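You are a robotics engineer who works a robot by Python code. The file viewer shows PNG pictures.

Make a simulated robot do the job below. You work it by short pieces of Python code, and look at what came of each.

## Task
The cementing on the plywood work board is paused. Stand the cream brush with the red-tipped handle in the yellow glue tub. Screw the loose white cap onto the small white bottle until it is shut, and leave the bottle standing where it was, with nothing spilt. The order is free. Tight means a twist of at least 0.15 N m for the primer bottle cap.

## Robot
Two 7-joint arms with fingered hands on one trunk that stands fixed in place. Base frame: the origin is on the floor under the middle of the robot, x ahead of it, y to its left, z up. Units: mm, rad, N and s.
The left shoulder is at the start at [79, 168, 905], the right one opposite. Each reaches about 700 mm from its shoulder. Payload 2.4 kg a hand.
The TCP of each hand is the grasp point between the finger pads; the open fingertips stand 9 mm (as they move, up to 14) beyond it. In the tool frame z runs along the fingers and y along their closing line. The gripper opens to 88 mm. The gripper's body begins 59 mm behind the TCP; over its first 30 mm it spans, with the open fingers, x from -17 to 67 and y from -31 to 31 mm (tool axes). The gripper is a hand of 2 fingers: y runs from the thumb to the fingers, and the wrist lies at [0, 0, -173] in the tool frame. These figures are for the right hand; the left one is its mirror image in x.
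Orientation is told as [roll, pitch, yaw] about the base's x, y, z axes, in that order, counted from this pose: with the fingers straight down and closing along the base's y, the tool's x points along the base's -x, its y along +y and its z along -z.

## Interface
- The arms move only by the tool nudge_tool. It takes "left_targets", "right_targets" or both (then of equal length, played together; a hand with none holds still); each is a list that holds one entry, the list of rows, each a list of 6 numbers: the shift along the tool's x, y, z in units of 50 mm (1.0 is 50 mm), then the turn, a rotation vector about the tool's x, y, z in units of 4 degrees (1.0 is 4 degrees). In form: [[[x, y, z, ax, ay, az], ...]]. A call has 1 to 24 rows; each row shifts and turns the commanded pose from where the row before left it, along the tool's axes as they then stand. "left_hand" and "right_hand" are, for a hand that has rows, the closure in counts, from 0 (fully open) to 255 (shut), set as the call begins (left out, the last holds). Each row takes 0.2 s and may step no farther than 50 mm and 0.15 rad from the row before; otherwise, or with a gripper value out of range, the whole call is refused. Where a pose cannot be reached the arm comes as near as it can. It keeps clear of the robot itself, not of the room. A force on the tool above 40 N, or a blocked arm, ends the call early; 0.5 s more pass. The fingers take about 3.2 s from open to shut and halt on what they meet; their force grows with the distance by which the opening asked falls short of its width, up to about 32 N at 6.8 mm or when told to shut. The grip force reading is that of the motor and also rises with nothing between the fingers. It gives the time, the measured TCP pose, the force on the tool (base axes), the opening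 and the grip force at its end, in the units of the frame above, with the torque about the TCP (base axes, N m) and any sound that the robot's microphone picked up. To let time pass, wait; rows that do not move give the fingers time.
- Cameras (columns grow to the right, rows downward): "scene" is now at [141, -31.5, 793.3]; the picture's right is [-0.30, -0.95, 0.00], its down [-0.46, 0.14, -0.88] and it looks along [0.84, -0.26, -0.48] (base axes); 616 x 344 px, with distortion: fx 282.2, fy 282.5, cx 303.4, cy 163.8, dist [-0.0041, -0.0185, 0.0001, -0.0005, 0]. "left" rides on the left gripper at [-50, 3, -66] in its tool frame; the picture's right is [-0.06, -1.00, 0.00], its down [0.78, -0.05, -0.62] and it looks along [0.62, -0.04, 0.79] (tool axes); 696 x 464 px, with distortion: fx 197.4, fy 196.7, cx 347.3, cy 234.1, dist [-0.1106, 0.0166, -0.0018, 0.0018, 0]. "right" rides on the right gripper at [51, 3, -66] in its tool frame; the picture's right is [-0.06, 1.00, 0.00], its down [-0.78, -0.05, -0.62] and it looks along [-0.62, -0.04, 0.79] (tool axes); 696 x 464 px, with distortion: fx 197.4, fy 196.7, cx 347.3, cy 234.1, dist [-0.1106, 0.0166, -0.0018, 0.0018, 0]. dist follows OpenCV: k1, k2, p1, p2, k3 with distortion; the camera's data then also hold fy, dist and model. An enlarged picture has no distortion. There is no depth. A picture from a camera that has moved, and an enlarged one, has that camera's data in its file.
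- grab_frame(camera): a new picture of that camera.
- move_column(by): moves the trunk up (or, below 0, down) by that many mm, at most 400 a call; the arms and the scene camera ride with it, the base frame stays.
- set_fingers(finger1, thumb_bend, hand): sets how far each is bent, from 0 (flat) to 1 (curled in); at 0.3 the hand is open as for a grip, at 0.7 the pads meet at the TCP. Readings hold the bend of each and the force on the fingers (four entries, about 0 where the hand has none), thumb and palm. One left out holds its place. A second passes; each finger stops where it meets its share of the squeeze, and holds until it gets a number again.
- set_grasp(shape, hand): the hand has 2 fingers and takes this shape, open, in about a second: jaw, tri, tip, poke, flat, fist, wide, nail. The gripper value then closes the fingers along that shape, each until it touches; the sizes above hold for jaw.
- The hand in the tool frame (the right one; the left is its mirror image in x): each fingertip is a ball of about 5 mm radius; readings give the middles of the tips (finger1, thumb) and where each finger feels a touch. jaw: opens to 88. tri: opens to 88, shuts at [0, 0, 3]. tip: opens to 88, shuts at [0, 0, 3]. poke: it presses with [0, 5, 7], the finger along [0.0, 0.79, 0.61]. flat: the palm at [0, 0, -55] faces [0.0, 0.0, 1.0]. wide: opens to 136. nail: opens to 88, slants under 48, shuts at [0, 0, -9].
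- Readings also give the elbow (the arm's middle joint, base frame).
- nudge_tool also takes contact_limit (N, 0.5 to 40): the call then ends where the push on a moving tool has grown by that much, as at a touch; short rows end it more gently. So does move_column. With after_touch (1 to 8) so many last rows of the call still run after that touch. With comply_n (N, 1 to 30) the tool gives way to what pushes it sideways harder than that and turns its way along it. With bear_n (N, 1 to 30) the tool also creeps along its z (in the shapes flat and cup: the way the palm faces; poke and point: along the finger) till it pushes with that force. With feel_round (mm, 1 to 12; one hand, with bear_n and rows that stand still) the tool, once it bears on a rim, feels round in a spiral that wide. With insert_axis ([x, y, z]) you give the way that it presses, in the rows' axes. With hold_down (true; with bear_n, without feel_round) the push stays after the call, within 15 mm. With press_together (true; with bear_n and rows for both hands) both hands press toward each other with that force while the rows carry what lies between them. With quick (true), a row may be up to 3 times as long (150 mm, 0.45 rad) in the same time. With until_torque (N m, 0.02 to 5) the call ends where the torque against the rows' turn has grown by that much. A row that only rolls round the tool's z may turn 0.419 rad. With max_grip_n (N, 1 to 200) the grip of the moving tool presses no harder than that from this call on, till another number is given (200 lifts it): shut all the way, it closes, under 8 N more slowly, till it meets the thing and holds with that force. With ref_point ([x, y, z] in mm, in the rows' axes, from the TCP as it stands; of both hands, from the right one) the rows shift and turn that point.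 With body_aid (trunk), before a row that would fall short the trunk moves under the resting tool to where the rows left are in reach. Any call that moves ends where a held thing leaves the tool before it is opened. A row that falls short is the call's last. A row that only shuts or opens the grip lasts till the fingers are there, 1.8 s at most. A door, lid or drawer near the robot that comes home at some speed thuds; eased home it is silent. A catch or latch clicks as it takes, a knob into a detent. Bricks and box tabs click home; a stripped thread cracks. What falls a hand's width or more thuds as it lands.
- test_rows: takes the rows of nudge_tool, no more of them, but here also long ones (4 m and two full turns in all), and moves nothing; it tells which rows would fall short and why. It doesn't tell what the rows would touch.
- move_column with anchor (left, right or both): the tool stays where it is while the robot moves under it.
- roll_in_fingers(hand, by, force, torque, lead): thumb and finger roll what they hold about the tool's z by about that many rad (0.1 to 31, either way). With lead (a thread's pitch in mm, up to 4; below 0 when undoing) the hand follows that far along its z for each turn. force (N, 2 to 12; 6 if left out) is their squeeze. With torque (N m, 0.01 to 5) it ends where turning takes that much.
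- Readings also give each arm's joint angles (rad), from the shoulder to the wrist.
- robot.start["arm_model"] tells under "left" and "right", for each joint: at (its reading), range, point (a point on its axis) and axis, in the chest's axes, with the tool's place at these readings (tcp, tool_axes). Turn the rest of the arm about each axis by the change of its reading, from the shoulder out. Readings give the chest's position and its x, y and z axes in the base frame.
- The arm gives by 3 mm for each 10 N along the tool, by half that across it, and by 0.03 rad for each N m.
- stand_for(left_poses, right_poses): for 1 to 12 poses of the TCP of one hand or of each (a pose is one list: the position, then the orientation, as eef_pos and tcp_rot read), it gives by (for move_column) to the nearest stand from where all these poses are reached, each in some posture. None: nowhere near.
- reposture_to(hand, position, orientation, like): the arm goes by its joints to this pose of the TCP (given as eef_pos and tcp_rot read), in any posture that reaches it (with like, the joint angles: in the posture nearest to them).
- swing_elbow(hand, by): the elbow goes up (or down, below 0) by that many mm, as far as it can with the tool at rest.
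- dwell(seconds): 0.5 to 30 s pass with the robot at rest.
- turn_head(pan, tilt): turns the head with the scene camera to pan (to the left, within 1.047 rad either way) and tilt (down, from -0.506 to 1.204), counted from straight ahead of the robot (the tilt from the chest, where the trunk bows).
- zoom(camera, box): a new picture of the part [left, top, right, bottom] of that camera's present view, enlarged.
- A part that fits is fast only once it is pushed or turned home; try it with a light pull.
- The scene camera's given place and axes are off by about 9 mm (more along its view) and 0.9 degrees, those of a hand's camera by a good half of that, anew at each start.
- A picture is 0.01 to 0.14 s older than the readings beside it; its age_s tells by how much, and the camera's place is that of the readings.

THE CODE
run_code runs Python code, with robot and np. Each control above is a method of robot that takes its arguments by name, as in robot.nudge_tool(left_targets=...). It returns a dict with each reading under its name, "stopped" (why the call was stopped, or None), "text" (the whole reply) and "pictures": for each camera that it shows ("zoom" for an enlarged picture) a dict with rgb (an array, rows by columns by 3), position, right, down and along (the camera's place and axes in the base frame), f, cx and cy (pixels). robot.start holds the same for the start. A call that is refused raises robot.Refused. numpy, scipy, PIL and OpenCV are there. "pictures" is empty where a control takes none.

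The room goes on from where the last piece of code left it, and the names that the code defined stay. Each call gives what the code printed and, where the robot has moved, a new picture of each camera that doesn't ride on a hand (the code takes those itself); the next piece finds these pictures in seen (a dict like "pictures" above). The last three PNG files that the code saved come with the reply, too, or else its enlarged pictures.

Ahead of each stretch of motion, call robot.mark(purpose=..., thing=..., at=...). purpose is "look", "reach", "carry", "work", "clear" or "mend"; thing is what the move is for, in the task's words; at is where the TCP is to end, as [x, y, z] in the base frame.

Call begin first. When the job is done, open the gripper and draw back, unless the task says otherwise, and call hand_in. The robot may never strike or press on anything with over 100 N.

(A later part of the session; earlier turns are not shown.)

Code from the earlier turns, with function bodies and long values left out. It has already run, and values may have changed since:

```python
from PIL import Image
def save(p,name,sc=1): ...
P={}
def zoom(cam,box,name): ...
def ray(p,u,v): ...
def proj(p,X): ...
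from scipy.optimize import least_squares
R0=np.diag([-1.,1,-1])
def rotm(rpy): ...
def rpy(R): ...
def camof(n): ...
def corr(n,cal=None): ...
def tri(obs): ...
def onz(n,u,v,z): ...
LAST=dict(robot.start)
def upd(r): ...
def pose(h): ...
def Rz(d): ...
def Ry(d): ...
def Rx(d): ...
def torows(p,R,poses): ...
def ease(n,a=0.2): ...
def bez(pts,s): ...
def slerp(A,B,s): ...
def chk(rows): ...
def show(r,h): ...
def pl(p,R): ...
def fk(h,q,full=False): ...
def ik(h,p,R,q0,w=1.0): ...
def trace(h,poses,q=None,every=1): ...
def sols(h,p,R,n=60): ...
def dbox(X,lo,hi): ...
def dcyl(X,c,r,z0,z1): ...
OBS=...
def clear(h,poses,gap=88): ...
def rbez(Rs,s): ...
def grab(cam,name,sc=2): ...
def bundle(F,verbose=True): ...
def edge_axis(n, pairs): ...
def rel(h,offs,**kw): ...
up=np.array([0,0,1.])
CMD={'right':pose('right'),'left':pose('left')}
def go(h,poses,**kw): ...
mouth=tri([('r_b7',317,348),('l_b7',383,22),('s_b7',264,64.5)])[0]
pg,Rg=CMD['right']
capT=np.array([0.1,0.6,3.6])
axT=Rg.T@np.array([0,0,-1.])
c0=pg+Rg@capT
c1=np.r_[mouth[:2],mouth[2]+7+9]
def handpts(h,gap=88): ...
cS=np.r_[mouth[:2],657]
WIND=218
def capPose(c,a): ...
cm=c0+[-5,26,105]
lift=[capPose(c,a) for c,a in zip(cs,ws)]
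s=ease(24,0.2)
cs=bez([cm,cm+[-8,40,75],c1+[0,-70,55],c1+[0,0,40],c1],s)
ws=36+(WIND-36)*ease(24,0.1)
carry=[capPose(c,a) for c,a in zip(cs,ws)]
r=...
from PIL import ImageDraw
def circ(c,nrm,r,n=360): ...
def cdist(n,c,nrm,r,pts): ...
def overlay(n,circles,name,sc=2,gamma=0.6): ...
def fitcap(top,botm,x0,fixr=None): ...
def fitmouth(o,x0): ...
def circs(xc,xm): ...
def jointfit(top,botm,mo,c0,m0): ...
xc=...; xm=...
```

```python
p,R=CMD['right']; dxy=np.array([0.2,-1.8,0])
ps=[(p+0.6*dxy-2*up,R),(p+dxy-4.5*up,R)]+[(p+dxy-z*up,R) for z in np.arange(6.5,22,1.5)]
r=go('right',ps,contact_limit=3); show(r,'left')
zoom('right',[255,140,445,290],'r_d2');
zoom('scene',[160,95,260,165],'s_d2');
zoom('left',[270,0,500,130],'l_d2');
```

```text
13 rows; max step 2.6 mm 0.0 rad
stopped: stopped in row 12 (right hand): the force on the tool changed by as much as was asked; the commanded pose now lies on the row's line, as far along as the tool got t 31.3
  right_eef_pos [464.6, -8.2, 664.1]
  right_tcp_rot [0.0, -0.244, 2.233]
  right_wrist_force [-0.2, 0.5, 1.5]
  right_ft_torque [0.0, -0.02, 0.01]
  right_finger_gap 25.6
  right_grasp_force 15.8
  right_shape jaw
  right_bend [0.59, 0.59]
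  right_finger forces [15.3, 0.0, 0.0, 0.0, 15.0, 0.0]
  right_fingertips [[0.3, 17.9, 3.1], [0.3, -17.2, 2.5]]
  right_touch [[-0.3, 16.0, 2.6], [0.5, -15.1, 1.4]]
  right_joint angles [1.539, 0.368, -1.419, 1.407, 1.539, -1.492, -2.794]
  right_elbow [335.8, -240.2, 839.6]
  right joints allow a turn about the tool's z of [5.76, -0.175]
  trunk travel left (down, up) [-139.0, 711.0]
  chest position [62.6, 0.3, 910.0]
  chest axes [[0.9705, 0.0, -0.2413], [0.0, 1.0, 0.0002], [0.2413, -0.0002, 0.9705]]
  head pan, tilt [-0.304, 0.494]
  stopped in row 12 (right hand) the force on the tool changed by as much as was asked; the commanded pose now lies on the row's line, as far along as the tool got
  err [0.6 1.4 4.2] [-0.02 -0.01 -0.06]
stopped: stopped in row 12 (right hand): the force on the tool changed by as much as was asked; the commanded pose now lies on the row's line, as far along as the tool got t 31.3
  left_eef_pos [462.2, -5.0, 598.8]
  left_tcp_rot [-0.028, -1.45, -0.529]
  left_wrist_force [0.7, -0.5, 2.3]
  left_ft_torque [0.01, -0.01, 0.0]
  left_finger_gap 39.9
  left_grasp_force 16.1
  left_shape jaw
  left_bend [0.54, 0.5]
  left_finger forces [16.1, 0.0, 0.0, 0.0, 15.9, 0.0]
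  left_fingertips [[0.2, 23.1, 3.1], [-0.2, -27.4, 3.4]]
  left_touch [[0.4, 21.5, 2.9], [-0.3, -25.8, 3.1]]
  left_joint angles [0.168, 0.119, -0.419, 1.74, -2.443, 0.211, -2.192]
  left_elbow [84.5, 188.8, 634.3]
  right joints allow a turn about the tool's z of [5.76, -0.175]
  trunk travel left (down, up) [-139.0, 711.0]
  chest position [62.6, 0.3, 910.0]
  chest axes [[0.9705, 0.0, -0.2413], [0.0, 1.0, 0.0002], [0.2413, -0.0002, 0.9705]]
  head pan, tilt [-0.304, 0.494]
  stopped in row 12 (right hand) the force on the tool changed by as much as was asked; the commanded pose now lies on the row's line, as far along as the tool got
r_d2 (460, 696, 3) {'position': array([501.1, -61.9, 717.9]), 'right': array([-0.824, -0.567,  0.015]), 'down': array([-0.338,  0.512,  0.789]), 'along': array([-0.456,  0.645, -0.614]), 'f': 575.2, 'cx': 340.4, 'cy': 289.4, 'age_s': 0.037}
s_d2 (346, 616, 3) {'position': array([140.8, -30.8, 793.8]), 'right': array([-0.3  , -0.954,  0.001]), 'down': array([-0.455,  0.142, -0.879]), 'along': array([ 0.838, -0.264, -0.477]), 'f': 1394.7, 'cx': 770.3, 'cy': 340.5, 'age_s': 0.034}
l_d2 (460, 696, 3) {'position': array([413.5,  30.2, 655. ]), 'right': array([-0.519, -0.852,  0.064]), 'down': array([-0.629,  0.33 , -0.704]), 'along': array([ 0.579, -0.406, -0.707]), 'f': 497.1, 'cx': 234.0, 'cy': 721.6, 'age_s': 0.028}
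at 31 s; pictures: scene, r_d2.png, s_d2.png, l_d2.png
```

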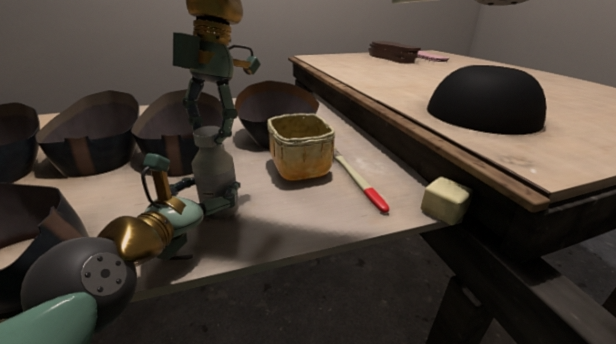

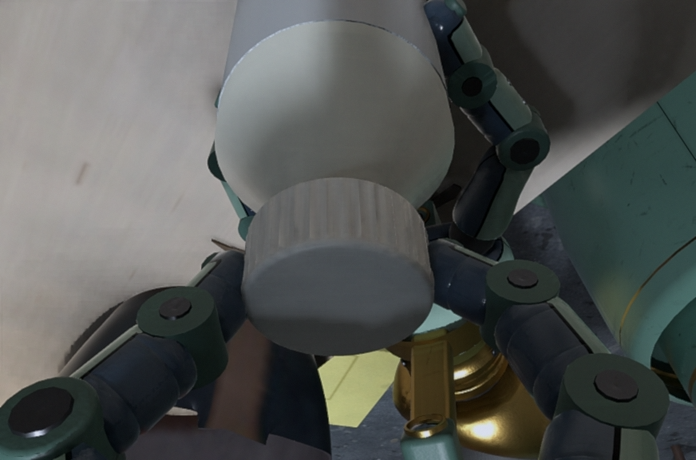

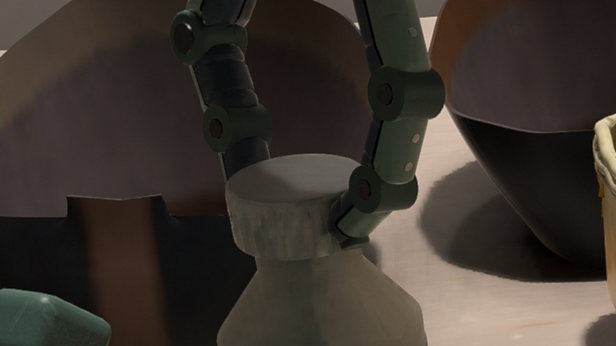

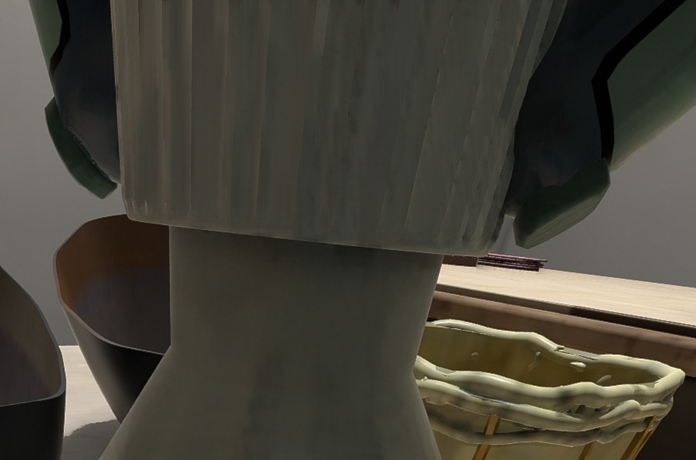

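```python
def turn(degs,tq=0.22,bear=4):
    rows=[[0,0,0]+list(map(float,axT*d/4)) for d in degs]; chk(rows)
    r=upd(robot.nudge_tool(right_targets=[rows],ref_point=list(map(float,capT)),bear_n=bear,insert_axis=list(map(float,axT)),until_torque=tq))
    print(r['text']); CMD['right']=pose('right'); return r
robot.mark(purpose='work',thing='white cap on the small white bottle',at=[float(v) for v in pose('right')[0]-3*up])
yaw0=LAST['right_tcp_rot'][2]
r=turn([3,6]+[8]*21+[5])
zoom('right',[255,100,445,290],'r_d3');
zoom('scene',[130,85,290,225],'s_d3');
zoom('left',[230,0,500,300],'l_d3');
```

```text
24 rows; max step 0.0 mm 0.14 rad
time: 36.5
left_eef_pos: [462.1, -4.8, 599.0]
left_tcp_rot: [-0.029, -1.448, -0.525]
left_wrist_force: [0.5, 1.2, -0.1]
left_ft_torque: [-0.04, 0.01, -0.01]
left_finger_gap: 39.9
left_grasp_force: 15.3
left_shape: jaw
left_bend: [0.54, 0.5]
left_finger forces: [16.1, 0.0, 0.1, 0.0, 16.0, 0.1]
left_fingertips: [[0.2, 23.1, 3.1], [-0.2, -27.4, 3.4]]
left_touch: [[0.5, 20.1, 3.3], [-0.3, -26.2, 2.9]]
left_joint angles: [0.169, 0.12, -0.421, 1.74, -2.442, 0.211, -2.19]
left_elbow: [84.5, 188.8, 634.3]
right_eef_pos: [462.1, -8.7, 662.1]
right_tcp_rot: [0.003, -0.247, -0.943]
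right_wrist_force: [-0.8, -1.0, 4.6]
right_ft_torque: [0.0, -0.03, 0.02]
right_finger_gap: 25.9
right_grasp_force: 16.0
right_shape: jaw
right_bend: [0.59, 0.59]
right_finger forces: [16.1, 0.0, 0.1, 0.0, 16.8, 0.0]
right_fingertips: [[0.3, 17.9, 3.1], [0.3, -17.2, 2.5]]
right_touch: [[0.1, 15.5, 3.5], [0.5, -15.3, 3.7]]
right_joint angles: [1.325, 0.195, -1.201, 1.545, 0.85, -1.922, 0.51]
right_elbow: [322.6, -196.1, 791.7]
right joints allow a turn about the tool's z of: [2.618, -3.665]
trunk travel left (down, up): [-139.0, 711.0]
chest position: [62.3, 0.6, 910.1]
chest axes: [[0.9705, 0.0, -0.241], [0.0, 1.0, -0.0001], [0.241, 0.0001, 0.9705]]
head pan, tilt: [-0.304, 0.494]
r_d3 (460, 696, 3) {'position': array([426.1,  45.2, 712.4]), 'right': array([0.843, 0.537, 0.015]), 'down': array([ 0.318, -0.521,  0.792]), 'along': array([ 0.433, -0.663, -0.61 ]), 'f': 445.0, 'cx': 342.2, 'cy': 327.9, 'age_s': 0.017}
s_d3 (346, 616, 3) {'position': array([140.6, -30.5, 793.9]), 'right': array([-0.299, -0.954,  0.001]), 'down': array([-0.455,  0.142, -0.879]), 'along': array([ 0.839, -0.264, -0.477]), 'f': 695.6, 'cx': 539.1, 'cy': 195.0, 'age_s': 0.047}
l_d3 (460, 696, 3) {'position': array([413.4,  30.5, 655.1]), 'right': array([-0.52 , -0.852,  0.064]), 'down': array([-0.628,  0.33 , -0.705]), 'along': array([ 0.579, -0.407, -0.707]), 'f': 255.7, 'cx': 321.6, 'cy': 366.2, 'age_s': 0.041}
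at 37 s; pictures: scene, r_d3.png, s_d3.png, l_d3.png
```

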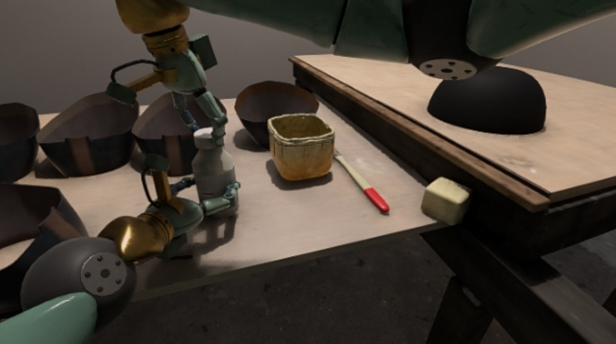

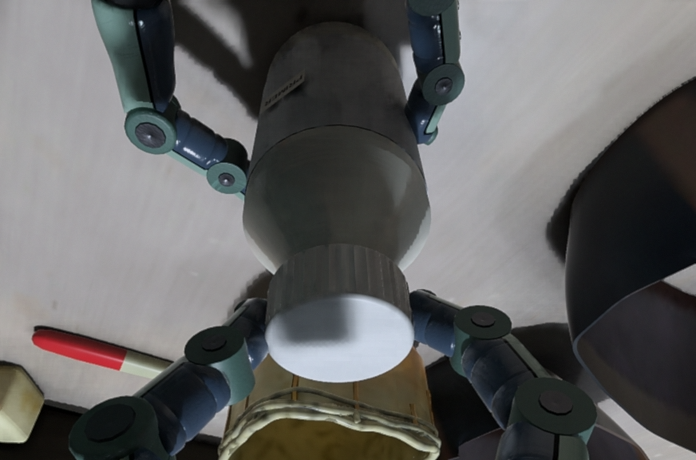

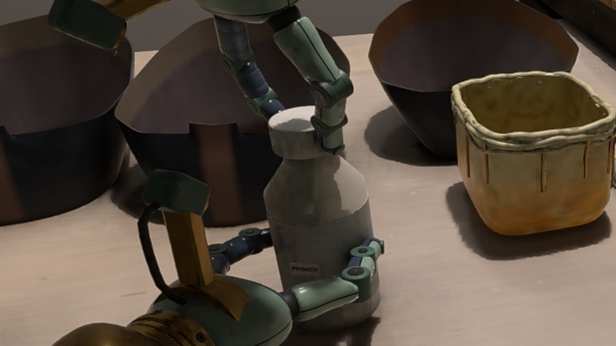

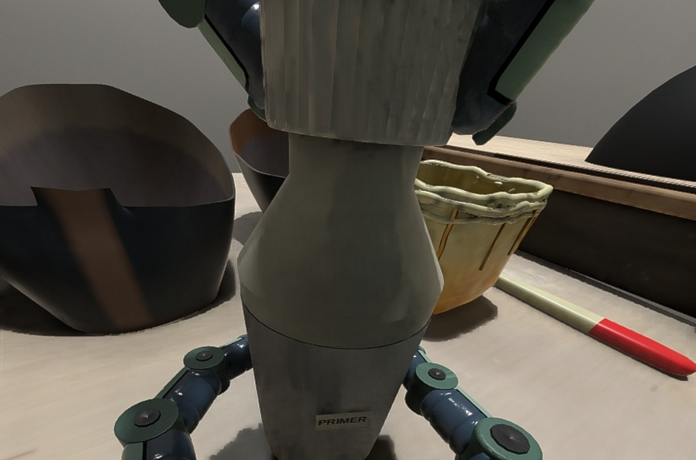

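```python
def rimz(n,u,v):
    o,d=ray(corr(n),u,v); t=(np.linalg.norm(mouth[:2]-o[:2])-15.5)/np.linalg.norm(d[:2]); return (o+d*t)[2]
print(rimz('l_d2',310,240),rimz('l_d3',356,140))
p,R=pose('right'); c=p+R@capT
ps=[(c-Rz(-a)@R@capT,Rz(-a)@R) for a in np.arange(6,145,6)]
t=robot.test_rows(right_targets=[torows(p,R,ps)])['text']; print(t)
if 'every row' in t:
    r=turn([4]+[6]*23)
    zoom('right',[255,100,445,290],'r_d4');
    zoom('scene',[130,85,290,225],'s_d4');
    zoom('left',[230,0,500,300],'l_d4');
```

```text
653.2506900817707 651.2957422457924
every row is in reach
right fingertips at the last pose, as now bent (base frame): [[459.0, -25.0, 657.0], [469.0, 9.0, 657.0]]
24 rows; max step 0.0 mm 0.105 rad
time: 40.8
left_eef_pos: [462.0, -4.7, 599.1]
left_tcp_rot: [-0.037, -1.447, -0.534]
left_wrist_force: [1.5, 0.1, -0.5]
left_ft_torque: [-0.02, -0.04, -0.18]
left_finger_gap: 39.9
left_grasp_force: 15.7
left_shape: jaw
left_bend: [0.53, 0.5]
left_finger forces: [15.8, 0.0, 0.1, 0.0, 15.7, 0.0]
left_fingertips: [[-0.8, 23.9, 2.9], [-0.2, -27.4, 3.4]]
left_touch: [[-0.4, 21.7, 2.9], [-0.8, -26.2, 3.1]]
left_joint angles: [0.176, 0.138, -0.431, 1.742, -2.429, 0.213, -2.187]
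left_elbow: [88.5, 194.4, 635.0]
right_eef_pos: [462.7, -8.2, 662.2]
right_tcp_rot: [-0.001, -0.244, -2.541]
right_wrist_force: [-0.6, 0.9, 0.7]
right_ft_torque: [-0.01, 0.0, 0.19]
right_finger_gap: 26.5
right_grasp_force: 16.4
right_shape: jaw
right_bend: [0.6, 0.58]
right_finger forces: [16.5, 0.0, 0.0, 0.2, 17.4, 0.1]
right_fingertips: [[0.3, 17.3, 2.5], [-0.4, -17.8, 2.7]]
right_touch: [[-0.2, 15.5, 2.4], [0.1, -14.7, 3.3]]
right_joint angles: [1.314, 0.075, -1.012, 1.204, 0.984, -2.037, 1.901]
right_elbow: [325.5, -164.3, 790.7]
right joints allow a turn about the tool's z of: [1.047, -4.887]
trunk travel left (down, up): [-139.0, 711.0]
chest position: [62.7, 0.7, 910.0]
chest axes: [[0.9704, -0.0001, -0.2415], [0.0, 1.0, -0.0003], [0.2415, 0.0002, 0.9704]]
head pan, tilt: [-0.304, 0.494]
stopped in row 17 (right hand): the torque grew by the amount asked; the commanded pose is now the measured one
r_d4 (460, 696, 3) {'position': array([518.8,  24.5, 713.6]), 'right': array([ 0.513, -0.858,  0.012]), 'down': array([-0.532, -0.307,  0.789]), 'along': array([-0.673, -0.411, -0.614]), 'f': 445.0, 'cx': 342.2, 'cy': 327.9, 'age_s': 0.03}
s_d4 (346, 616, 3) {'position': array([141. , -30.4, 793.8]), 'right': array([-0.3  , -0.954,  0.001]), 'down': array([-0.456,  0.142, -0.879]), 'along': array([ 0.838, -0.264, -0.477]), 'f': 695.6, 'cx': 539.1, 'cy': 195.0, 'age_s': 0.027}
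l_d4 (460, 696, 3) {'position': array([413.6,  31.3, 656.8]), 'right': array([-0.531, -0.845,  0.067]), 'down': array([-0.626,  0.338, -0.703]), 'along': array([ 0.571, -0.415, -0.708]), 'f': 255.7, 'cx': 321.6, 'cy': 366.2, 'age_s': 0.021}
at 41 s; pictures: scene, r_d4.png, s_d4.png, l_d4.png
```

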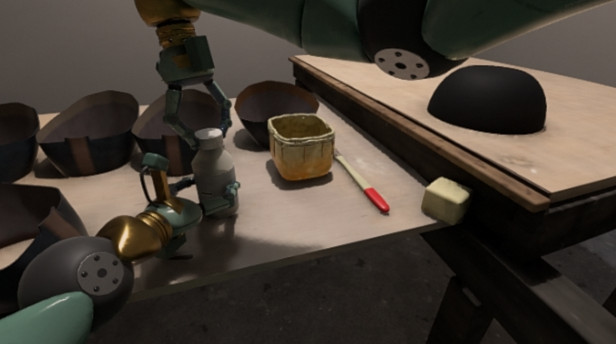

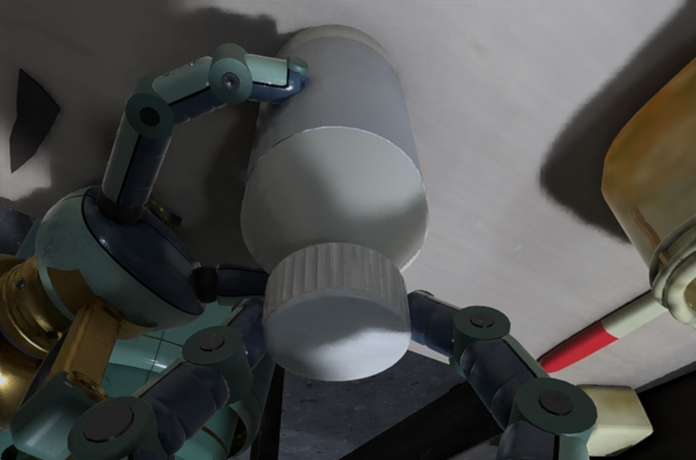

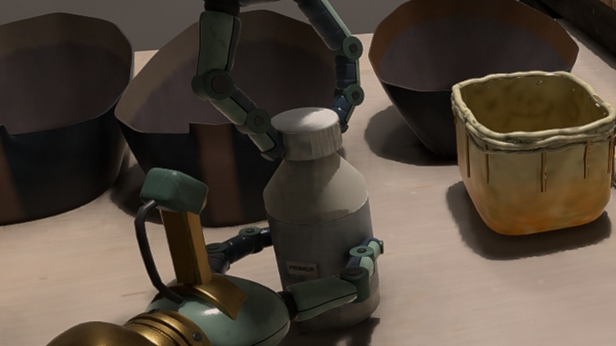

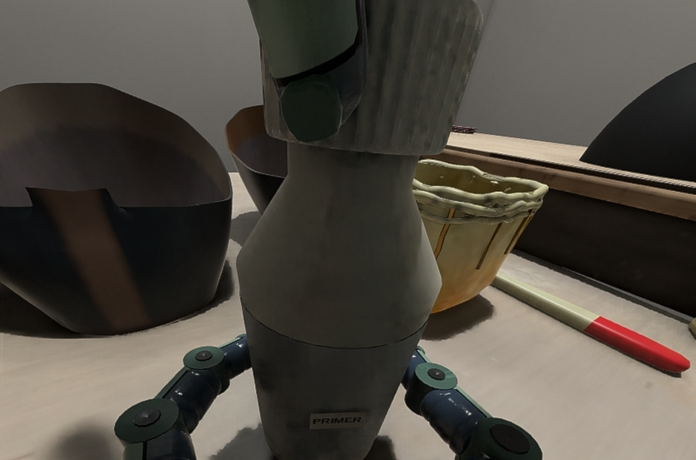

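```python
p,R=pose('right'); CMD['right']=(p,R)
robot.mark(purpose='clear',thing='white cap on the small white bottle',at=[float(v) for v in p+40*up])
r=go('right',[(p+z*up,R) for z in(0,0,0,0,0,3,10,21,33,40)],right_hand=125)
show(r,'left')
zoom('scene',[130,85,290,225],'s_e1');
zoom('left',[230,0,500,300],'l_e1');
grab('right','r_e1');
```

```text
10 rows; max step 12.0 mm 0.0 rad
stopped: None t 44.0
  right_eef_pos [463.8, -7.8, 699.9]
  right_tcp_rot [0.0, -0.244, -2.547]
  right_wrist_force [0.4, 0.3, -0.3]
  right_ft_torque [0.02, 0.01, -0.02]
  right_finger_gap 45.2
  right_grasp_force 0.0
  right_shape jaw
  right_bend [0.49, 0.5]
  right_finger forces [0.1, 0.1, 0.0, 0.0, 0.1, 0.0]
  right_fingertips [[-0.8, 28.6, 3.2], [0.2, -28.0, 3.2]]
  right_joint angles [1.473, 0.127, -1.148, 1.243, 1.22, -2.018, 2.004]
  right_elbow [342.7, -176.2, 825.8]
  right joints allow a turn about the tool's z of [0.873, -4.887]
  trunk travel left (down, up) [-139.0, 711.0]
  chest position [62.9, 0.7, 909.8]
  chest axes [[0.9703, 0.0, -0.2418], [0.0, 1.0, -0.0002], [0.2418, 0.0002, 0.9703]]
  head pan, tilt [-0.304, 0.494]
  err [ 1.1  0.4 -2.3] [-0.05 -0.03 -0.33]
stopped: None t 44.0
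  left_eef_pos [460.6, -4.0, 599.6]
  left_tcp_rot [-0.032, -1.449, -0.531]
  left_wrist_force [-0.7, -0.2, 0.1]
  left_ft_torque [0.01, -0.01, 0.02]
  left_finger_gap 40.1
  left_grasp_force 15.9
  left_shape jaw
  left_bend [0.54, 0.5]
  left_finger forces [15.2, 0.0, 0.0, 0.0, 15.3, 0.0]
  left_fingertips [[-0.8, 23.9, 2.9], [-0.2, -27.4, 3.4]]
  left_touch [[0.0, 21.3, 2.8], [0.0, -26.1, 3.5]]
  left_joint angles [0.171, 0.129, -0.424, 1.744, -2.436, 0.213, -2.189]
  left_elbow [85.0, 188.3, 634.2]
  right joints allow a turn about the tool's z of [0.873, -4.887]
  trunk travel left (down, up) [-139.0, 711.0]
  chest position [62.9, 0.7, 909.8]
  chest axes [[0.9703, 0.0, -0.2418], [0.0, 1.0, -0.0002], [0.2418, 0.0002, 0.9703]]
  head pan, tilt [-0.304, 0.494]
s_e1 (346, 616, 3) {'position': array([141.1, -30.5, 793.5]), 'right': array([-0.3  , -0.954,  0.001]), 'down': array([-0.456,  0.142, -0.879]), 'along': array([ 0.838, -0.264, -0.477]), 'f': 695.6, 'cx': 539.1, 'cy': 195.0, 'age_s': 0.015}
l_e1 (460, 696, 3) {'position': array([413.3,  31.6, 656.1]), 'right': array([-0.525, -0.849,  0.066]), 'down': array([-0.628,  0.334, -0.703]), 'along': array([ 0.574, -0.41 , -0.708]), 'f': 255.7, 'cx': 321.6, 'cy': 366.2, 'age_s': 0.042}
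at 44 s; pictures: scene, s_e1.png, l_e1.png, r_e1.png
```

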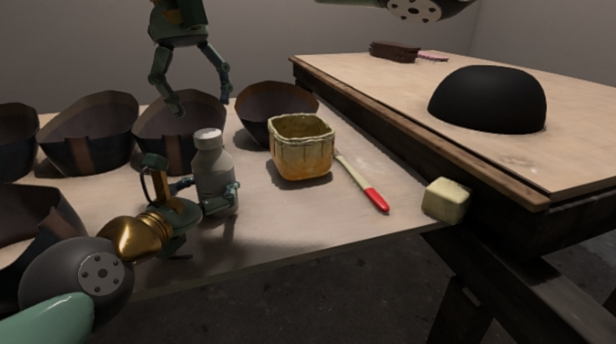

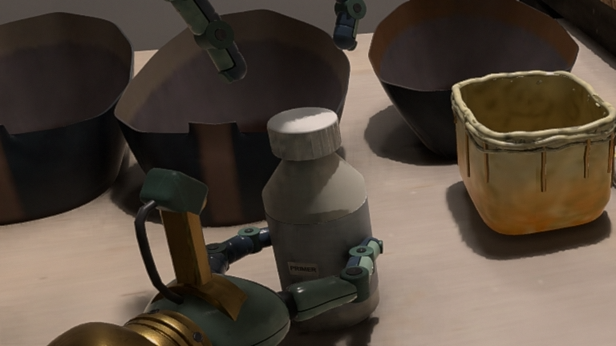

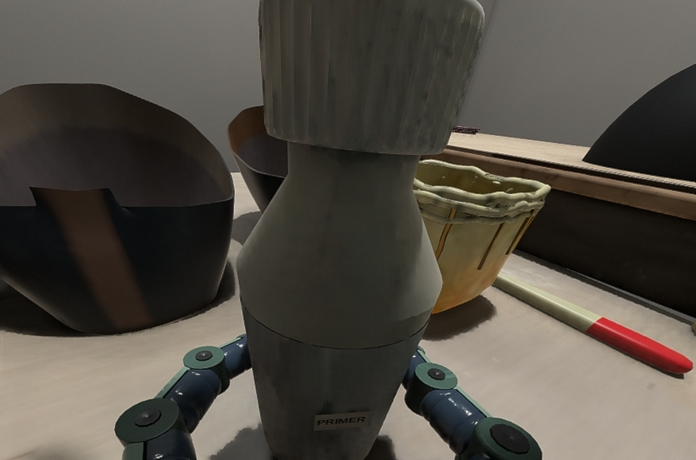

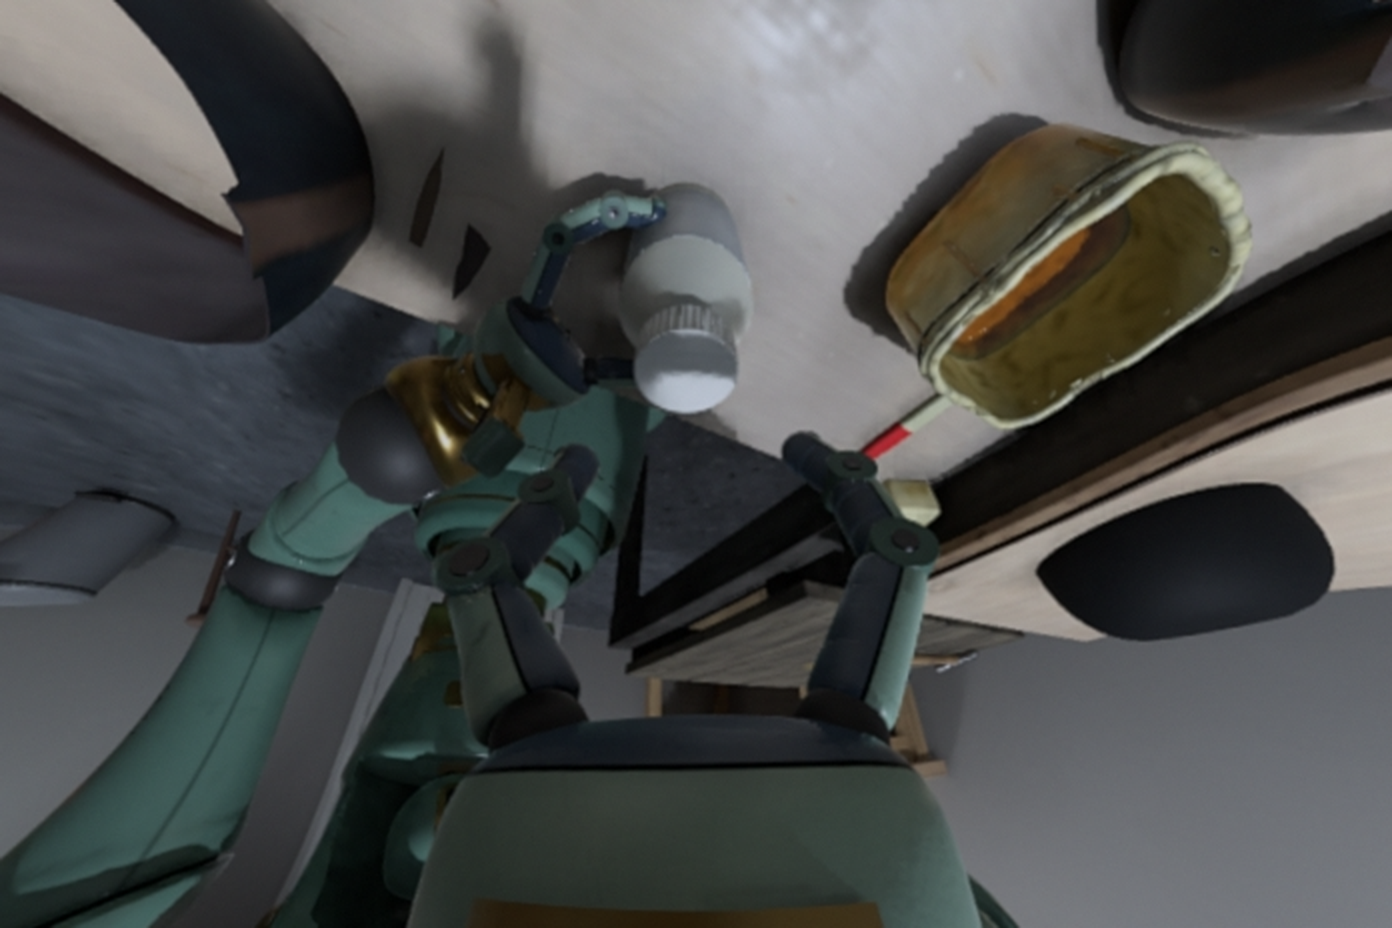

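```python
p,R=pose('left'); CMD['left']=(p,R)
back=p-80*R[:,2]+[0,-8,6]
ps=[(p,R)]*6+[(x,R) for x in bez([p,p-45*R[:,2],back],ease(9,0.35))]
t=robot.test_rows(left_targets=[torows(p,R,ps)])['text']; print(t); clear('left',ps)
if 'every row' in t:
    robot.mark(purpose='clear',thing='small white bottle',at=[float(v) for v in back])
    r=go('left',ps,left_hand=0)
zoom('right',[420,45,640,230],'r_t3');
zoom('left',[290,20,500,260],'l_t3');
zoom('scene',[180,100,350,230],'s_t3');
```

```text
every row is in reach
left fingertips at the last pose, as now bent (base frame): [[409.0, 48.0, 614.0], [382.0, 4.0, 614.0]]
{'bottle': (16, 0), 'shoeL': (7, 0), 'board': (7, 0), 'tub': (60, 0), 'strip': (246, 0), 'bench': (263, 0), 'block': (203, 0), 'shoesB': (60, 0)}
15 rows; max step 13.2 mm 0.0 rad
stopped: None t 48.9
  left_eef_pos [393.2, 29.1, 615.1]
  left_tcp_rot [-0.036, -1.449, -0.524]
  left_wrist_force [-0.6, 0.1, 0.9]
  left_ft_torque [0.02, 0.0, -0.03]
  left_finger_gap 87.3
  left_grasp_force 0.0
  left_shape jaw
  left_bend [0.3, 0.3]
  left_finger forces [0.0, 0.0, 0.1, 0.0, 0.1, 0.0]
  left_fingertips [[0.1, 48.7, 3.2], [-0.1, -49.9, 2.9]]
  left_joint angles [-0.094, 0.241, -0.365, 2.04, -2.445, 0.23, -2.175]
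  left_elbow [16.1, 223.7, 646.9]
  left joints allow a turn about the tool's z of [1.222, -1.396]
  trunk travel left (down, up) [-139.0, 711.0]
  chest position [62.6, 0.8, 909.9]
  chest axes [[0.9704, -0.0001, -0.2414], [0.0, 1.0, -0.0003], [0.2414, 0.0003, 0.9704]]
  head pan, tilt [-0.304, 0.494]
  err [-0.3 -1.3 -0.2] [-0.02  0.01  0.17]
r_t3 (460, 696, 3) {'position': array([517.3,  24.5, 751.3]), 'right': array([ 0.509, -0.861,  0.013]), 'down': array([-0.534, -0.304,  0.789]), 'along': array([-0.675, -0.409, -0.614]), 'f': 407.5, 'cx': -94.1, 'cy': 467.1, 'age_s': 0.015}
l_t3 (460, 696, 3) {'position': array([345.4,  65.5, 671.6]), 'right': array([-0.526, -0.848,  0.064]), 'down': array([-0.627,  0.335, -0.703]), 'along': array([ 0.575, -0.41 , -0.708]), 'f': 318.9, 'cx': 255.1, 'cy': 414.1, 'age_s': 0.039}
s_t3 (346, 616, 3) {'position': array([140.8, -30.3, 793.6]), 'right': array([-0.299, -0.954,  0.001]), 'down': array([-0.455,  0.142, -0.879]), 'along': array([ 0.838, -0.264, -0.477]), 'f': 751.8, 'cx': 410.4, 'cy': 169.9, 'age_s': 0.045}
at 49 s; pictures: scene, r_t3.png, l_t3.png, s_t3.png
```

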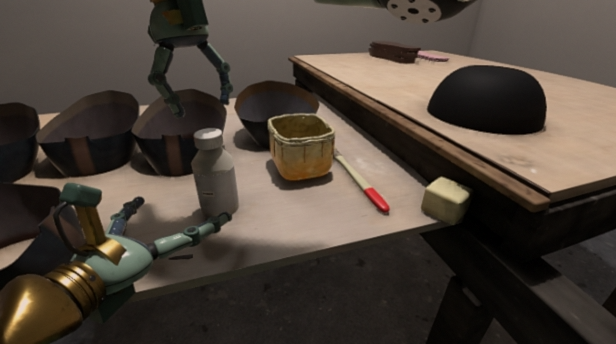

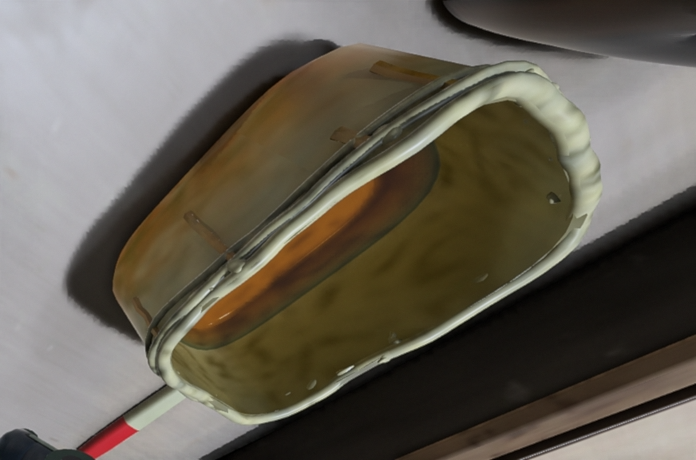

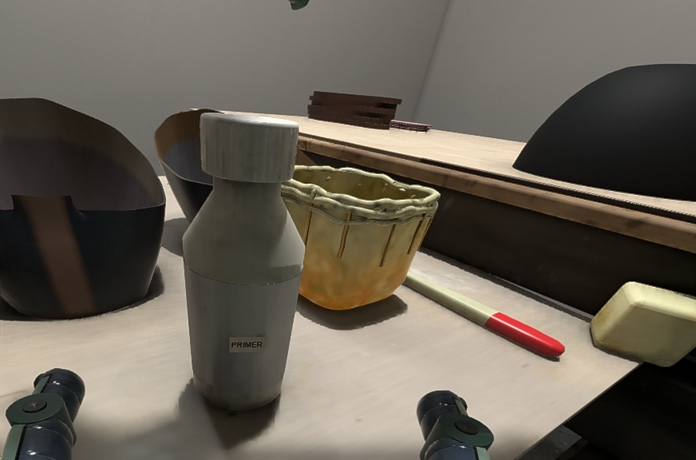

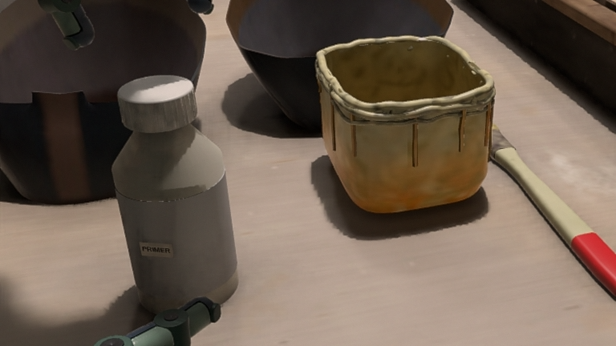

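```python
for z in (631,633):
    print(z)
    print(' rim s',[onz('s_tub2',u,v,z)[:2] for u,v in[(160,62),(190,122),(235,141),(320,135),(400,120),(421,100),(385,62),(350,39),(280,36),(200,45)]])
    print(' rim r',[onz('r_tub',u,v,z)[:2] for u,v in[(450,304),(410,307),(380,321),(369,355),(365,400),(378,419),(420,419),(460,415)]])
    print(' rim inner r3',[onz('r_t3',u,v,z)[:2] for u,v in[(172,358),(200,318),(260,268),(330,208),(420,150),(490,103),(540,122),(570,190),(540,257),(440,325),(330,385),(250,412),(200,388)]])
for z in (565,575,585,595):
    print(z,'glue r3',[onz('r_t3',u,v,z)[:2] for u,v in[(200,350),(240,338),(320,283),(400,220),(438,170)]],'r0',[onz('r_brush',u,v,z)[:2] for u,v in[(445,429),(500,428),(540,420),(563,395)]])
print('brush')
print(tri([('l_t3',563,350),('r_br1',15,185),('s_cap',193,262)]))
for zz in(563.5,565):
  print(zz,[(onz('r_br1',*a,zz),onz('r_br1',*b,zz)) for a,b in[((144,158),(173,220)),((230,152),(245,212)),((300,150),(310,201)),((390,148),(390,189))]])
print('redline',tri([('l_t3',491,321),('r_br1',155,188),('s_cap',124,183)]))
```

```text
631
 rim s [array([579.3, -99.6]), array([515.3, -97.8]), array([ 494.5, -108.9]), array([ 491. , -138.2]), array([ 495.4, -169.5]), array([ 511. , -183.9]), array([ 553.2, -185.7]), array([ 584. , -181.7]), array([ 596.3, -154.5]), array([ 594.8, -119.4])]
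 rim r [array([ 490.3, -139.7]), array([ 491. , -163.8]), array([ 500.9, -180.8]), array([ 528.9, -184.3]), array([ 570.6, -182.1]), array([ 590.6, -170.7]), array([ 592.5, -140.6]), array([ 590.2, -112.9])]
 rim inner r3 [array([ 497., -112.]), array([ 512.3, -104.1]), array([ 532.1, -103. ]), array([ 551.1, -101.4]), array([ 569. , -105.3]), array([ 581. , -107.3]), array([ 586.4, -123.7]), array([ 587.4, -154.7]), array([ 579. , -176.7]), array([ 554.8, -183.3]), array([ 522.1, -183. ]), array([ 497. , -170.7]), array([ 493.8, -136.9])]
633
 rim s [array([573.8, -98.6]), array([510.6, -96.9]), array([ 490.1, -107.9]), array([ 486.6, -136.8]), array([ 491. , -167.6]), array([ 506.4, -181.9]), array([ 548. , -183.7]), array([ 578.4, -179.7]), array([ 590.6, -152.9]), array([ 589.1, -118.2])]
 rim r [array([ 488.8, -140.7]), array([ 489.5, -164.6]), array([ 499.3, -181.5]), array([ 527.1, -185. ]), array([ 568.5, -182.8]), array([ 588.4, -171.4]), array([ 590.3, -141.6]), array([ 588., -114.])]
 rim inner r3 [array([ 497.5, -109.8]), array([ 512.5, -102.1]), array([ 532.1, -101. ]), array([550.7, -99.4]), array([ 568.4, -103.2]), array([ 580.2, -105.2]), array([ 585.5, -121.3]), array([ 586.5, -151.8]), array([ 578.2, -173.5]), array([ 554.4, -180. ]), array([ 522.2, -179.7]), array([ 497.5, -167.6]), array([ 494.3, -134.3])]
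565 glue r3 [array([ 492.1, -193.4]), array([ 508.1, -205. ]), array([ 545.3, -205.7]), array([ 576.5, -201.8]), array([ 591.3, -190.1])] r0 [array([ 607.1, -151.7]), array([ 608.3, -120.5]), array([603.6, -99. ]), array([585.6, -89.9])]
575 glue r3 [array([ 494. , -181.9]), array([ 509.1, -192.9]), array([ 544.5, -193.6]), array([ 574. , -189.9]), array([ 588.1, -178.8])] r0 [array([ 597.6, -155.4]), array([ 598.8, -125. ]), array([ 594.2, -104. ]), array([576.7, -95.2])]
585 glue r3 [array([ 495.9, -170.5]), array([ 510.2, -180.9]), array([ 543.6, -181.5]), array([ 571.5, -178. ]), array([ 584.8, -167.5])] r0 [array([ 588.2, -159. ]), array([ 589.3, -129.5]), array([ 584.9, -109.1]), array([ 567.8, -100.5])]
595 glue r3 [array([ 497.8, -159. ]), array([ 511.3, -168.8]), array([ 542.8, -169.4]), array([ 569.1, -166.1]), array([ 581.6, -156.2])] r0 [array([ 578.7, -162.6]), array([ 579.8, -134. ]), array([ 575.5, -114.2]), array([ 558.9, -105.9])]
brush
(array([ 385.3, -207.7,  565.7]), [0.4, 1.9, 2.2])
563.5 [(array([ 432.7, -202.7,  563.5]), array([ 431.6, -218.4,  563.5])), (array([ 461.1, -203.1,  563.5]), array([ 459.7, -217.8,  563.5])), (array([ 483.6, -204. ,  563.5]), array([ 484.5, -216.2,  563.5])), (array([ 512.5, -205.3,  563.5]), array([ 513.4, -214.8,  563.5]))]
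565 [(array([ 433.6, -202.6,  565. ]), array([ 432.5, -218.1,  565. ])), (array([ 461.5, -203. ,  565. ]), array([ 460.2, -217.5,  565. ])), (array([ 483.8, -203.9,  565. ]), array([ 484.7, -216. ,  565. ])), (array([ 512.3, -205.2,  565. ]), array([ 513.2, -214.6,  565. ]))]
redline (array([ 434.1, -208.5,  565.7]), [3.9, 1.6, 3.4])
at 49 s; pictures: none, as the robot has not moved
```

```python
BETA=20
Rbr=Ry(-BETA)@R0
gb=np.array([443,-210,565.8])-3*Rbr[:,2]
preB=gb-40*Rbr[:,2]
p,R=CMD['right']; n=22
OBS['bottle']=lambda X:np.minimum(dcyl(X,mouth[:2],24.5,554,637),dcyl(X,mouth[:2],16,554,666))
ps=list(zip(bez([p,p+[-5,-60,20],preB-110*Rbr[:,2]+[15,10,0],preB],ease(n,0.2)),slerp(R,Rbr,np.r_[ease(n-2,0.1),1,1])))
chk(torows(p,R,ps)); clear('right',ps,40); q=trace('right',ps+[(gb,Rbr)],every=4)
# later: brush upright in the tub, handle leaning to +y
bT=Rbr.T@np.array([1.,0,0])
def Rstand(lean,az=90): return Rz(az-180)@Ry(90-lean)@Rbr
for lean in(0,15,30,45):
    Rs=Rstand(lean); tip=np.array([540,-106-70*np.tan(np.radians(lean)),563]); pp=tip-Rs@(bT*155+[0,0,3])
    print(lean,Rs@bT,Rs[:,2]); trace('right',[(pp,Rs)],q)
t=robot.test_rows(right_targets=[torows(p,R,ps+[(gb,Rbr)])])['text']; print(t)
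if 'every row' in t:
    robot.mark(purpose='reach',thing='cream brush with the red-tipped handle',at=[float(v) for v in gb])
    r=go('right',ps,right_hand=152)
    zoom('right',[230,100,470,330],'r_f1'); zoom('scene',[310,120,430,225],'s_f1'); zoom('left',[420,100,560,220],'l_f1')
```

```text
22 rows; max step 14.7 mm 0.141 rad
{'bottle': (29, 0), 'shoeL': (129, 0), 'board': (37, 21), 'tub': (49, 16), 'strip': (43, 21), 'bench': (61, 21), 'block': (24, 21), 'shoesB': (86, 1)}
0 tcp [463. -10. 703.] q [ 1.49  0.13 -1.17  1.23  1.23 -2.01  1.95] e 0.0 elbow [ 339. -177.  830.] wrist [496.  15. 871.]
4 tcp [456. -48. 710.] q [ 1.53  0.28 -1.28  1.46  1.24 -2.01  1.51] e 0.0 elbow [ 338. -216.  841.] wrist [470.  -6. 877.]
8 tcp [ 441. -105.  706.] q [ 1.54  0.54 -1.35  1.8   1.18 -1.93  1.03] e 0.0 elbow [ 317. -282.  847.] wrist [427. -57. 872.]
12 tcp [ 428. -158.  687.] q [ 1.52  0.82 -1.44  2.05  1.06 -1.71  0.47] e 0.0 elbow [ 275. -346.  852.] wrist [ 388. -121.  851.]
16 tcp [ 423. -199.  645.] q [ 1.46  1.06 -1.54  2.11  0.94 -1.35 -0.15] e 0.0 elbow [ 226. -388.  853.] wrist [ 366. -185.  808.]
20 tcp [ 428. -210.  608.] q [ 1.4   1.09 -1.6   2.02  0.9  -1.12 -0.48] e 0.0 elbow [ 215. -393.  846.] wrist [ 369. -210.  771.]
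22 tcp [ 442. -210.  569.] q [ 1.33  1.01 -1.63  1.87  0.85 -1.03 -0.49] e 0.0 elbow [ 226. -381.  828.] wrist [ 383. -210.  731.]
0 [ 0. -0. -1.] [-0.     0.94  -0.342]
0 tcp [ 540. -109.  719.] q [ 1.26  0.57 -0.88  0.92  2.21 -1.39  0.06] e 0.0 elbow [ 291. -295.  796.] wrist [ 540. -272.  778.]
15 [ 0.    -0.259 -0.966] [-0.     0.819 -0.574]
0 tcp [540. -87. 714.] q [ 1.36  0.59 -1.04  1.08  2.03 -1.29  0.26] e 0.0 elbow [ 298. -297.  815.] wrist [ 540. -229.  814.]
30 [ 0.    -0.5   -0.866] [-0.     0.643 -0.766]
0 tcp [540. -71. 700.] q [ 1.44  0.54 -1.16  1.14  1.82 -1.29  0.45] e 0.0 elbow [ 311. -284.  829.] wrist [ 540. -182.  832.]
45 [ 0.    -0.707 -0.707] [-0.     0.423 -0.906]
0 tcp [540. -68. 675.] q [ 1.49  0.47 -1.25  1.14  1.6  -1.35  0.58] e 0.0 elbow [ 321. -264.  834.] wrist [ 540. -141.  832.]
every row is in reach
right fingertips at the last pose, as now bent (base frame): [[443.0, -181.0, 565.0], [443.0, -237.0, 565.0]]
22 rows; max step 14.7 mm 0.141 rad
stopped: None t 53.7
  right_eef_pos [428.5, -210.0, 604.6]
  right_tcp_rot [0.007, -0.352, -0.01]
  right_wrist_force [-1.0, 0.2, 0.6]
  right_ft_torque [0.0, 0.02, -0.05]
  right_finger_gap 35.3
  right_grasp_force 0.1
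  right_shape jaw
  right_bend [0.54, 0.54]
  right_finger forces [0.0, 0.0, 0.0, 0.1, 0.1, 0.1]
  right_fingertips [[0.8, 23.2, 2.7], [0.1, -22.7, 2.8]]
  right_joint angles [1.637, 1.07, -1.906, 2.033, 0.901, -1.023, -0.358]
  right_elbow [227.7, -390.2, 870.7]
  right joints allow a turn about the tool's z of [3.491, -2.967]
  trunk travel left (down, up) [-139.0, 711.0]
  chest position [62.2, -0.4, 910.6]
  chest axes [[0.9707, 0.0002, -0.2404], [0.0, 1.0, 0.0008], [0.2404, -0.0008, 0.9707]]
  head pan, tilt [-0.304, 0.494]
  err [ 0.2  0.  -1.6] [ 0.38 -0.17 -0.44]
r_f1 (460, 696, 3) {'position': array([ 357.5, -207.5,  647.5]), 'right': array([0.068, 0.997, 0.027]), 'down': array([ 0.521, -0.058,  0.852]), 'along': array([ 0.851, -0.044, -0.524]), 'f': 360.0, 'cx': 343.6, 'cy': 269.8, 'age_s': 0.04}
s_f1 (346, 616, 3) {'position': array([140.3, -31.3, 794.2]), 'right': array([-0.3  , -0.954,  0.   ]), 'down': array([-0.455,  0.143, -0.879]), 'along': array([ 0.839, -0.263, -0.477]), 'f': 930.3, 'cx': 87.8, 'cy': 144.5, 'age_s': 0.036}
l_f1 (460, 696, 3) {'position': array([344.4,  62.5, 671.7]), 'right': array([-0.525, -0.849,  0.065]), 'down': array([-0.627,  0.334, -0.703]), 'along': array([ 0.575, -0.41 , -0.708]), 'f': 627.4, 'cx': -169.3, 'cy': 505.0, 'age_s': 0.03}
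at 54 s; pictures: scene, r_f1.png, s_f1.png, l_f1.png
```

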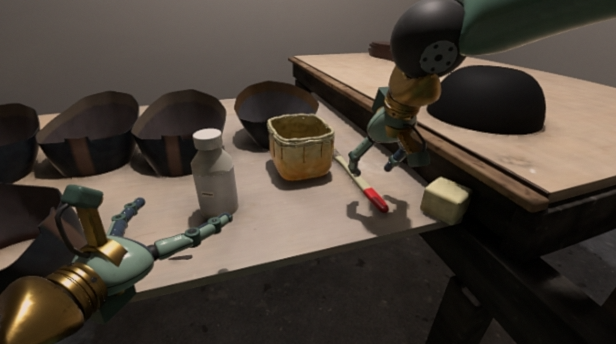

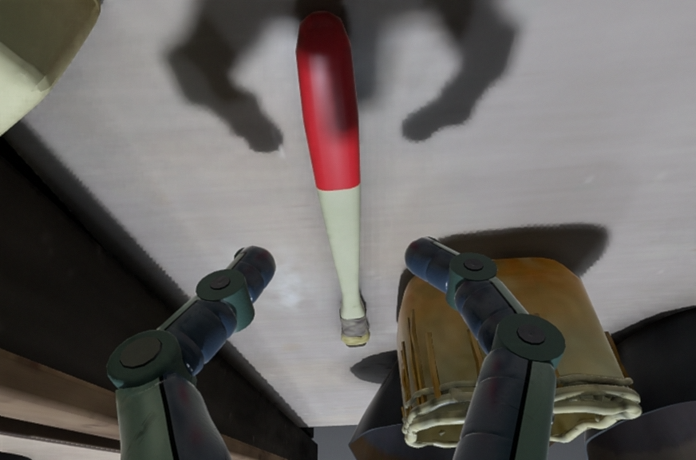

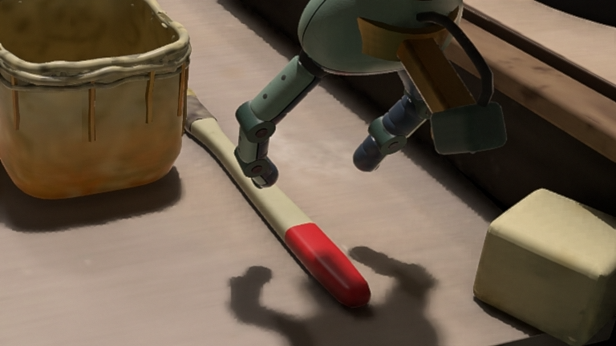

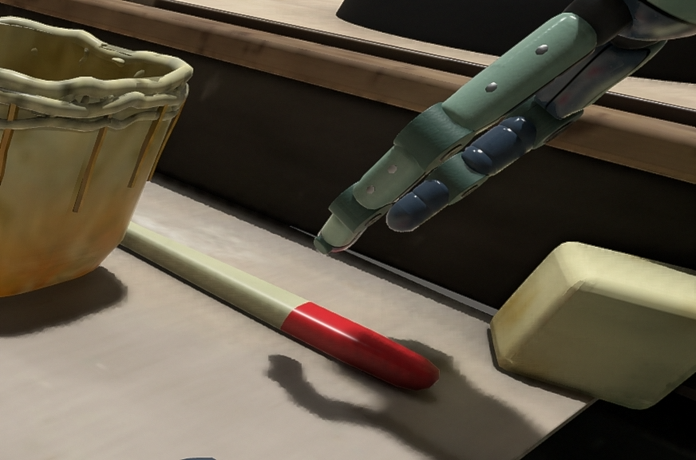

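```python
a,b=onz('r_f1',316,187,564.5),onz('r_f1',360,184,564.5); print(a,b)
tT=tri([('r_f1',257,263),('s_f1',366,160),('l_f1',404,215)]); tF=tri([('r_f1',424,255),('s_f1',265,175),('l_f1',338,236)]); print(tT,tF)
yb=(a[1]+b[1])/2; yt=(onz('r_f1',257,263,603)[1]+onz('r_f1',424,255,603)[1])/2; print(yb,yt)
p,R=CMD['right']; dy=float(np.clip(yb-yt,-3,3))
tgt=gb+[0,dy,0]
pts=list(bez([p,tgt+[0,0,2]],ease(8,0.15)))+[tgt+[0,0,z] for z in(0.8,-0.4,-1.6)]
r=go('right',[(x,R) for x in pts],contact_limit=2.5)
zoom('right',[230,100,470,330],'r_f2'); zoom('scene',[310,140,430,225],'s_f2'); zoom('left',[430,140,550,220],'l_f2');
```

```text
[ 435.6 -217.6  564.5] [ 435.7 -202.4  564.5]
(array([ 429. , -232.9,  599.9]), [1.0, 0.8, 0.2]) (array([ 428.6, -186.6,  600.5]), [0.7, 1.1, 0.4])
-210.0 -209.25
11 rows; max step 5.6 mm 0.0 rad
stopped: stopped in row 10 (right hand): the force on the tool changed by as much as was asked; the commanded pose now lies on the row's line, as far along as the tool got t 56.4
  right_eef_pos [441.3, -209.1, 570.3]
  right_tcp_rot [0.007, -0.352, -0.01]
  right_wrist_force [0.7, -0.3, 1.2]
  right_ft_torque [-0.03, 0.0, 0.02]
  right_finger_gap 35.6
  right_grasp_force 0.1
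  right_shape jaw
  right_bend [0.54, 0.54]
  right_finger forces [0.1, 0.0, 0.0, 0.1, 0.8, 0.0]
  right_fingertips [[0.8, 23.2, 2.7], [0.1, -22.7, 2.8]]
  right_touch [None, [2.5, -26.3, 9.7]]
  right_joint angles [1.555, 0.993, -1.911, 1.894, 0.859, -0.941, -0.356]
  right_elbow [240.9, -378.8, 857.5]
  right joints allow a turn about the tool's z of [3.665, -2.967]
  trunk travel left (down, up) [-139.0, 711.0]
  chest position [62.2, -0.4, 910.6]
  chest axes [[0.9707, 0.0002, -0.2404], [0.0, 1.0, 0.0007], [0.2404, -0.0007, 0.9707]]
  head pan, tilt [-0.304, 0.494]
  stopped in row 10 (right hand) the force on the tool changed by as much as was asked; the commanded pose now lies on the row's line, as far along as the tool got
  err [-0.7  1.7  3.3] [ 0.38 -0.17 -0.44]
r_f2 (460, 696, 3) {'position': array([ 371.4, -206.4,  613.4]), 'right': array([0.068, 0.997, 0.025]), 'down': array([ 0.521, -0.057,  0.852]), 'along': array([ 0.851, -0.045, -0.524]), 'f': 360.0, 'cx': 343.6, 'cy': 269.8, 'age_s': 0.039}
s_f2 (346, 616, 3) {'position': array([140.3, -31.2, 794.2]), 'right': array([-0.299, -0.954,  0.   ]), 'down': array([-0.455,  0.143, -0.879]), 'along': array([ 0.839, -0.263, -0.477]), 'f': 1149.1, 'cx': 36.0, 'cy': 97.0, 'age_s': 0.036}
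l_f2 (460, 696, 3) {'position': array([344.5,  62.6, 671.7]), 'right': array([-0.525, -0.849,  0.065]), 'down': array([-0.627,  0.334, -0.703]), 'along': array([ 0.575, -0.41 , -0.708]), 'f': 921.2, 'cx': -393.0, 'cy': 516.2, 'age_s': 0.03}
at 56 s; pictures: scene, r_f2.png, s_f2.png, l_f2.png
```

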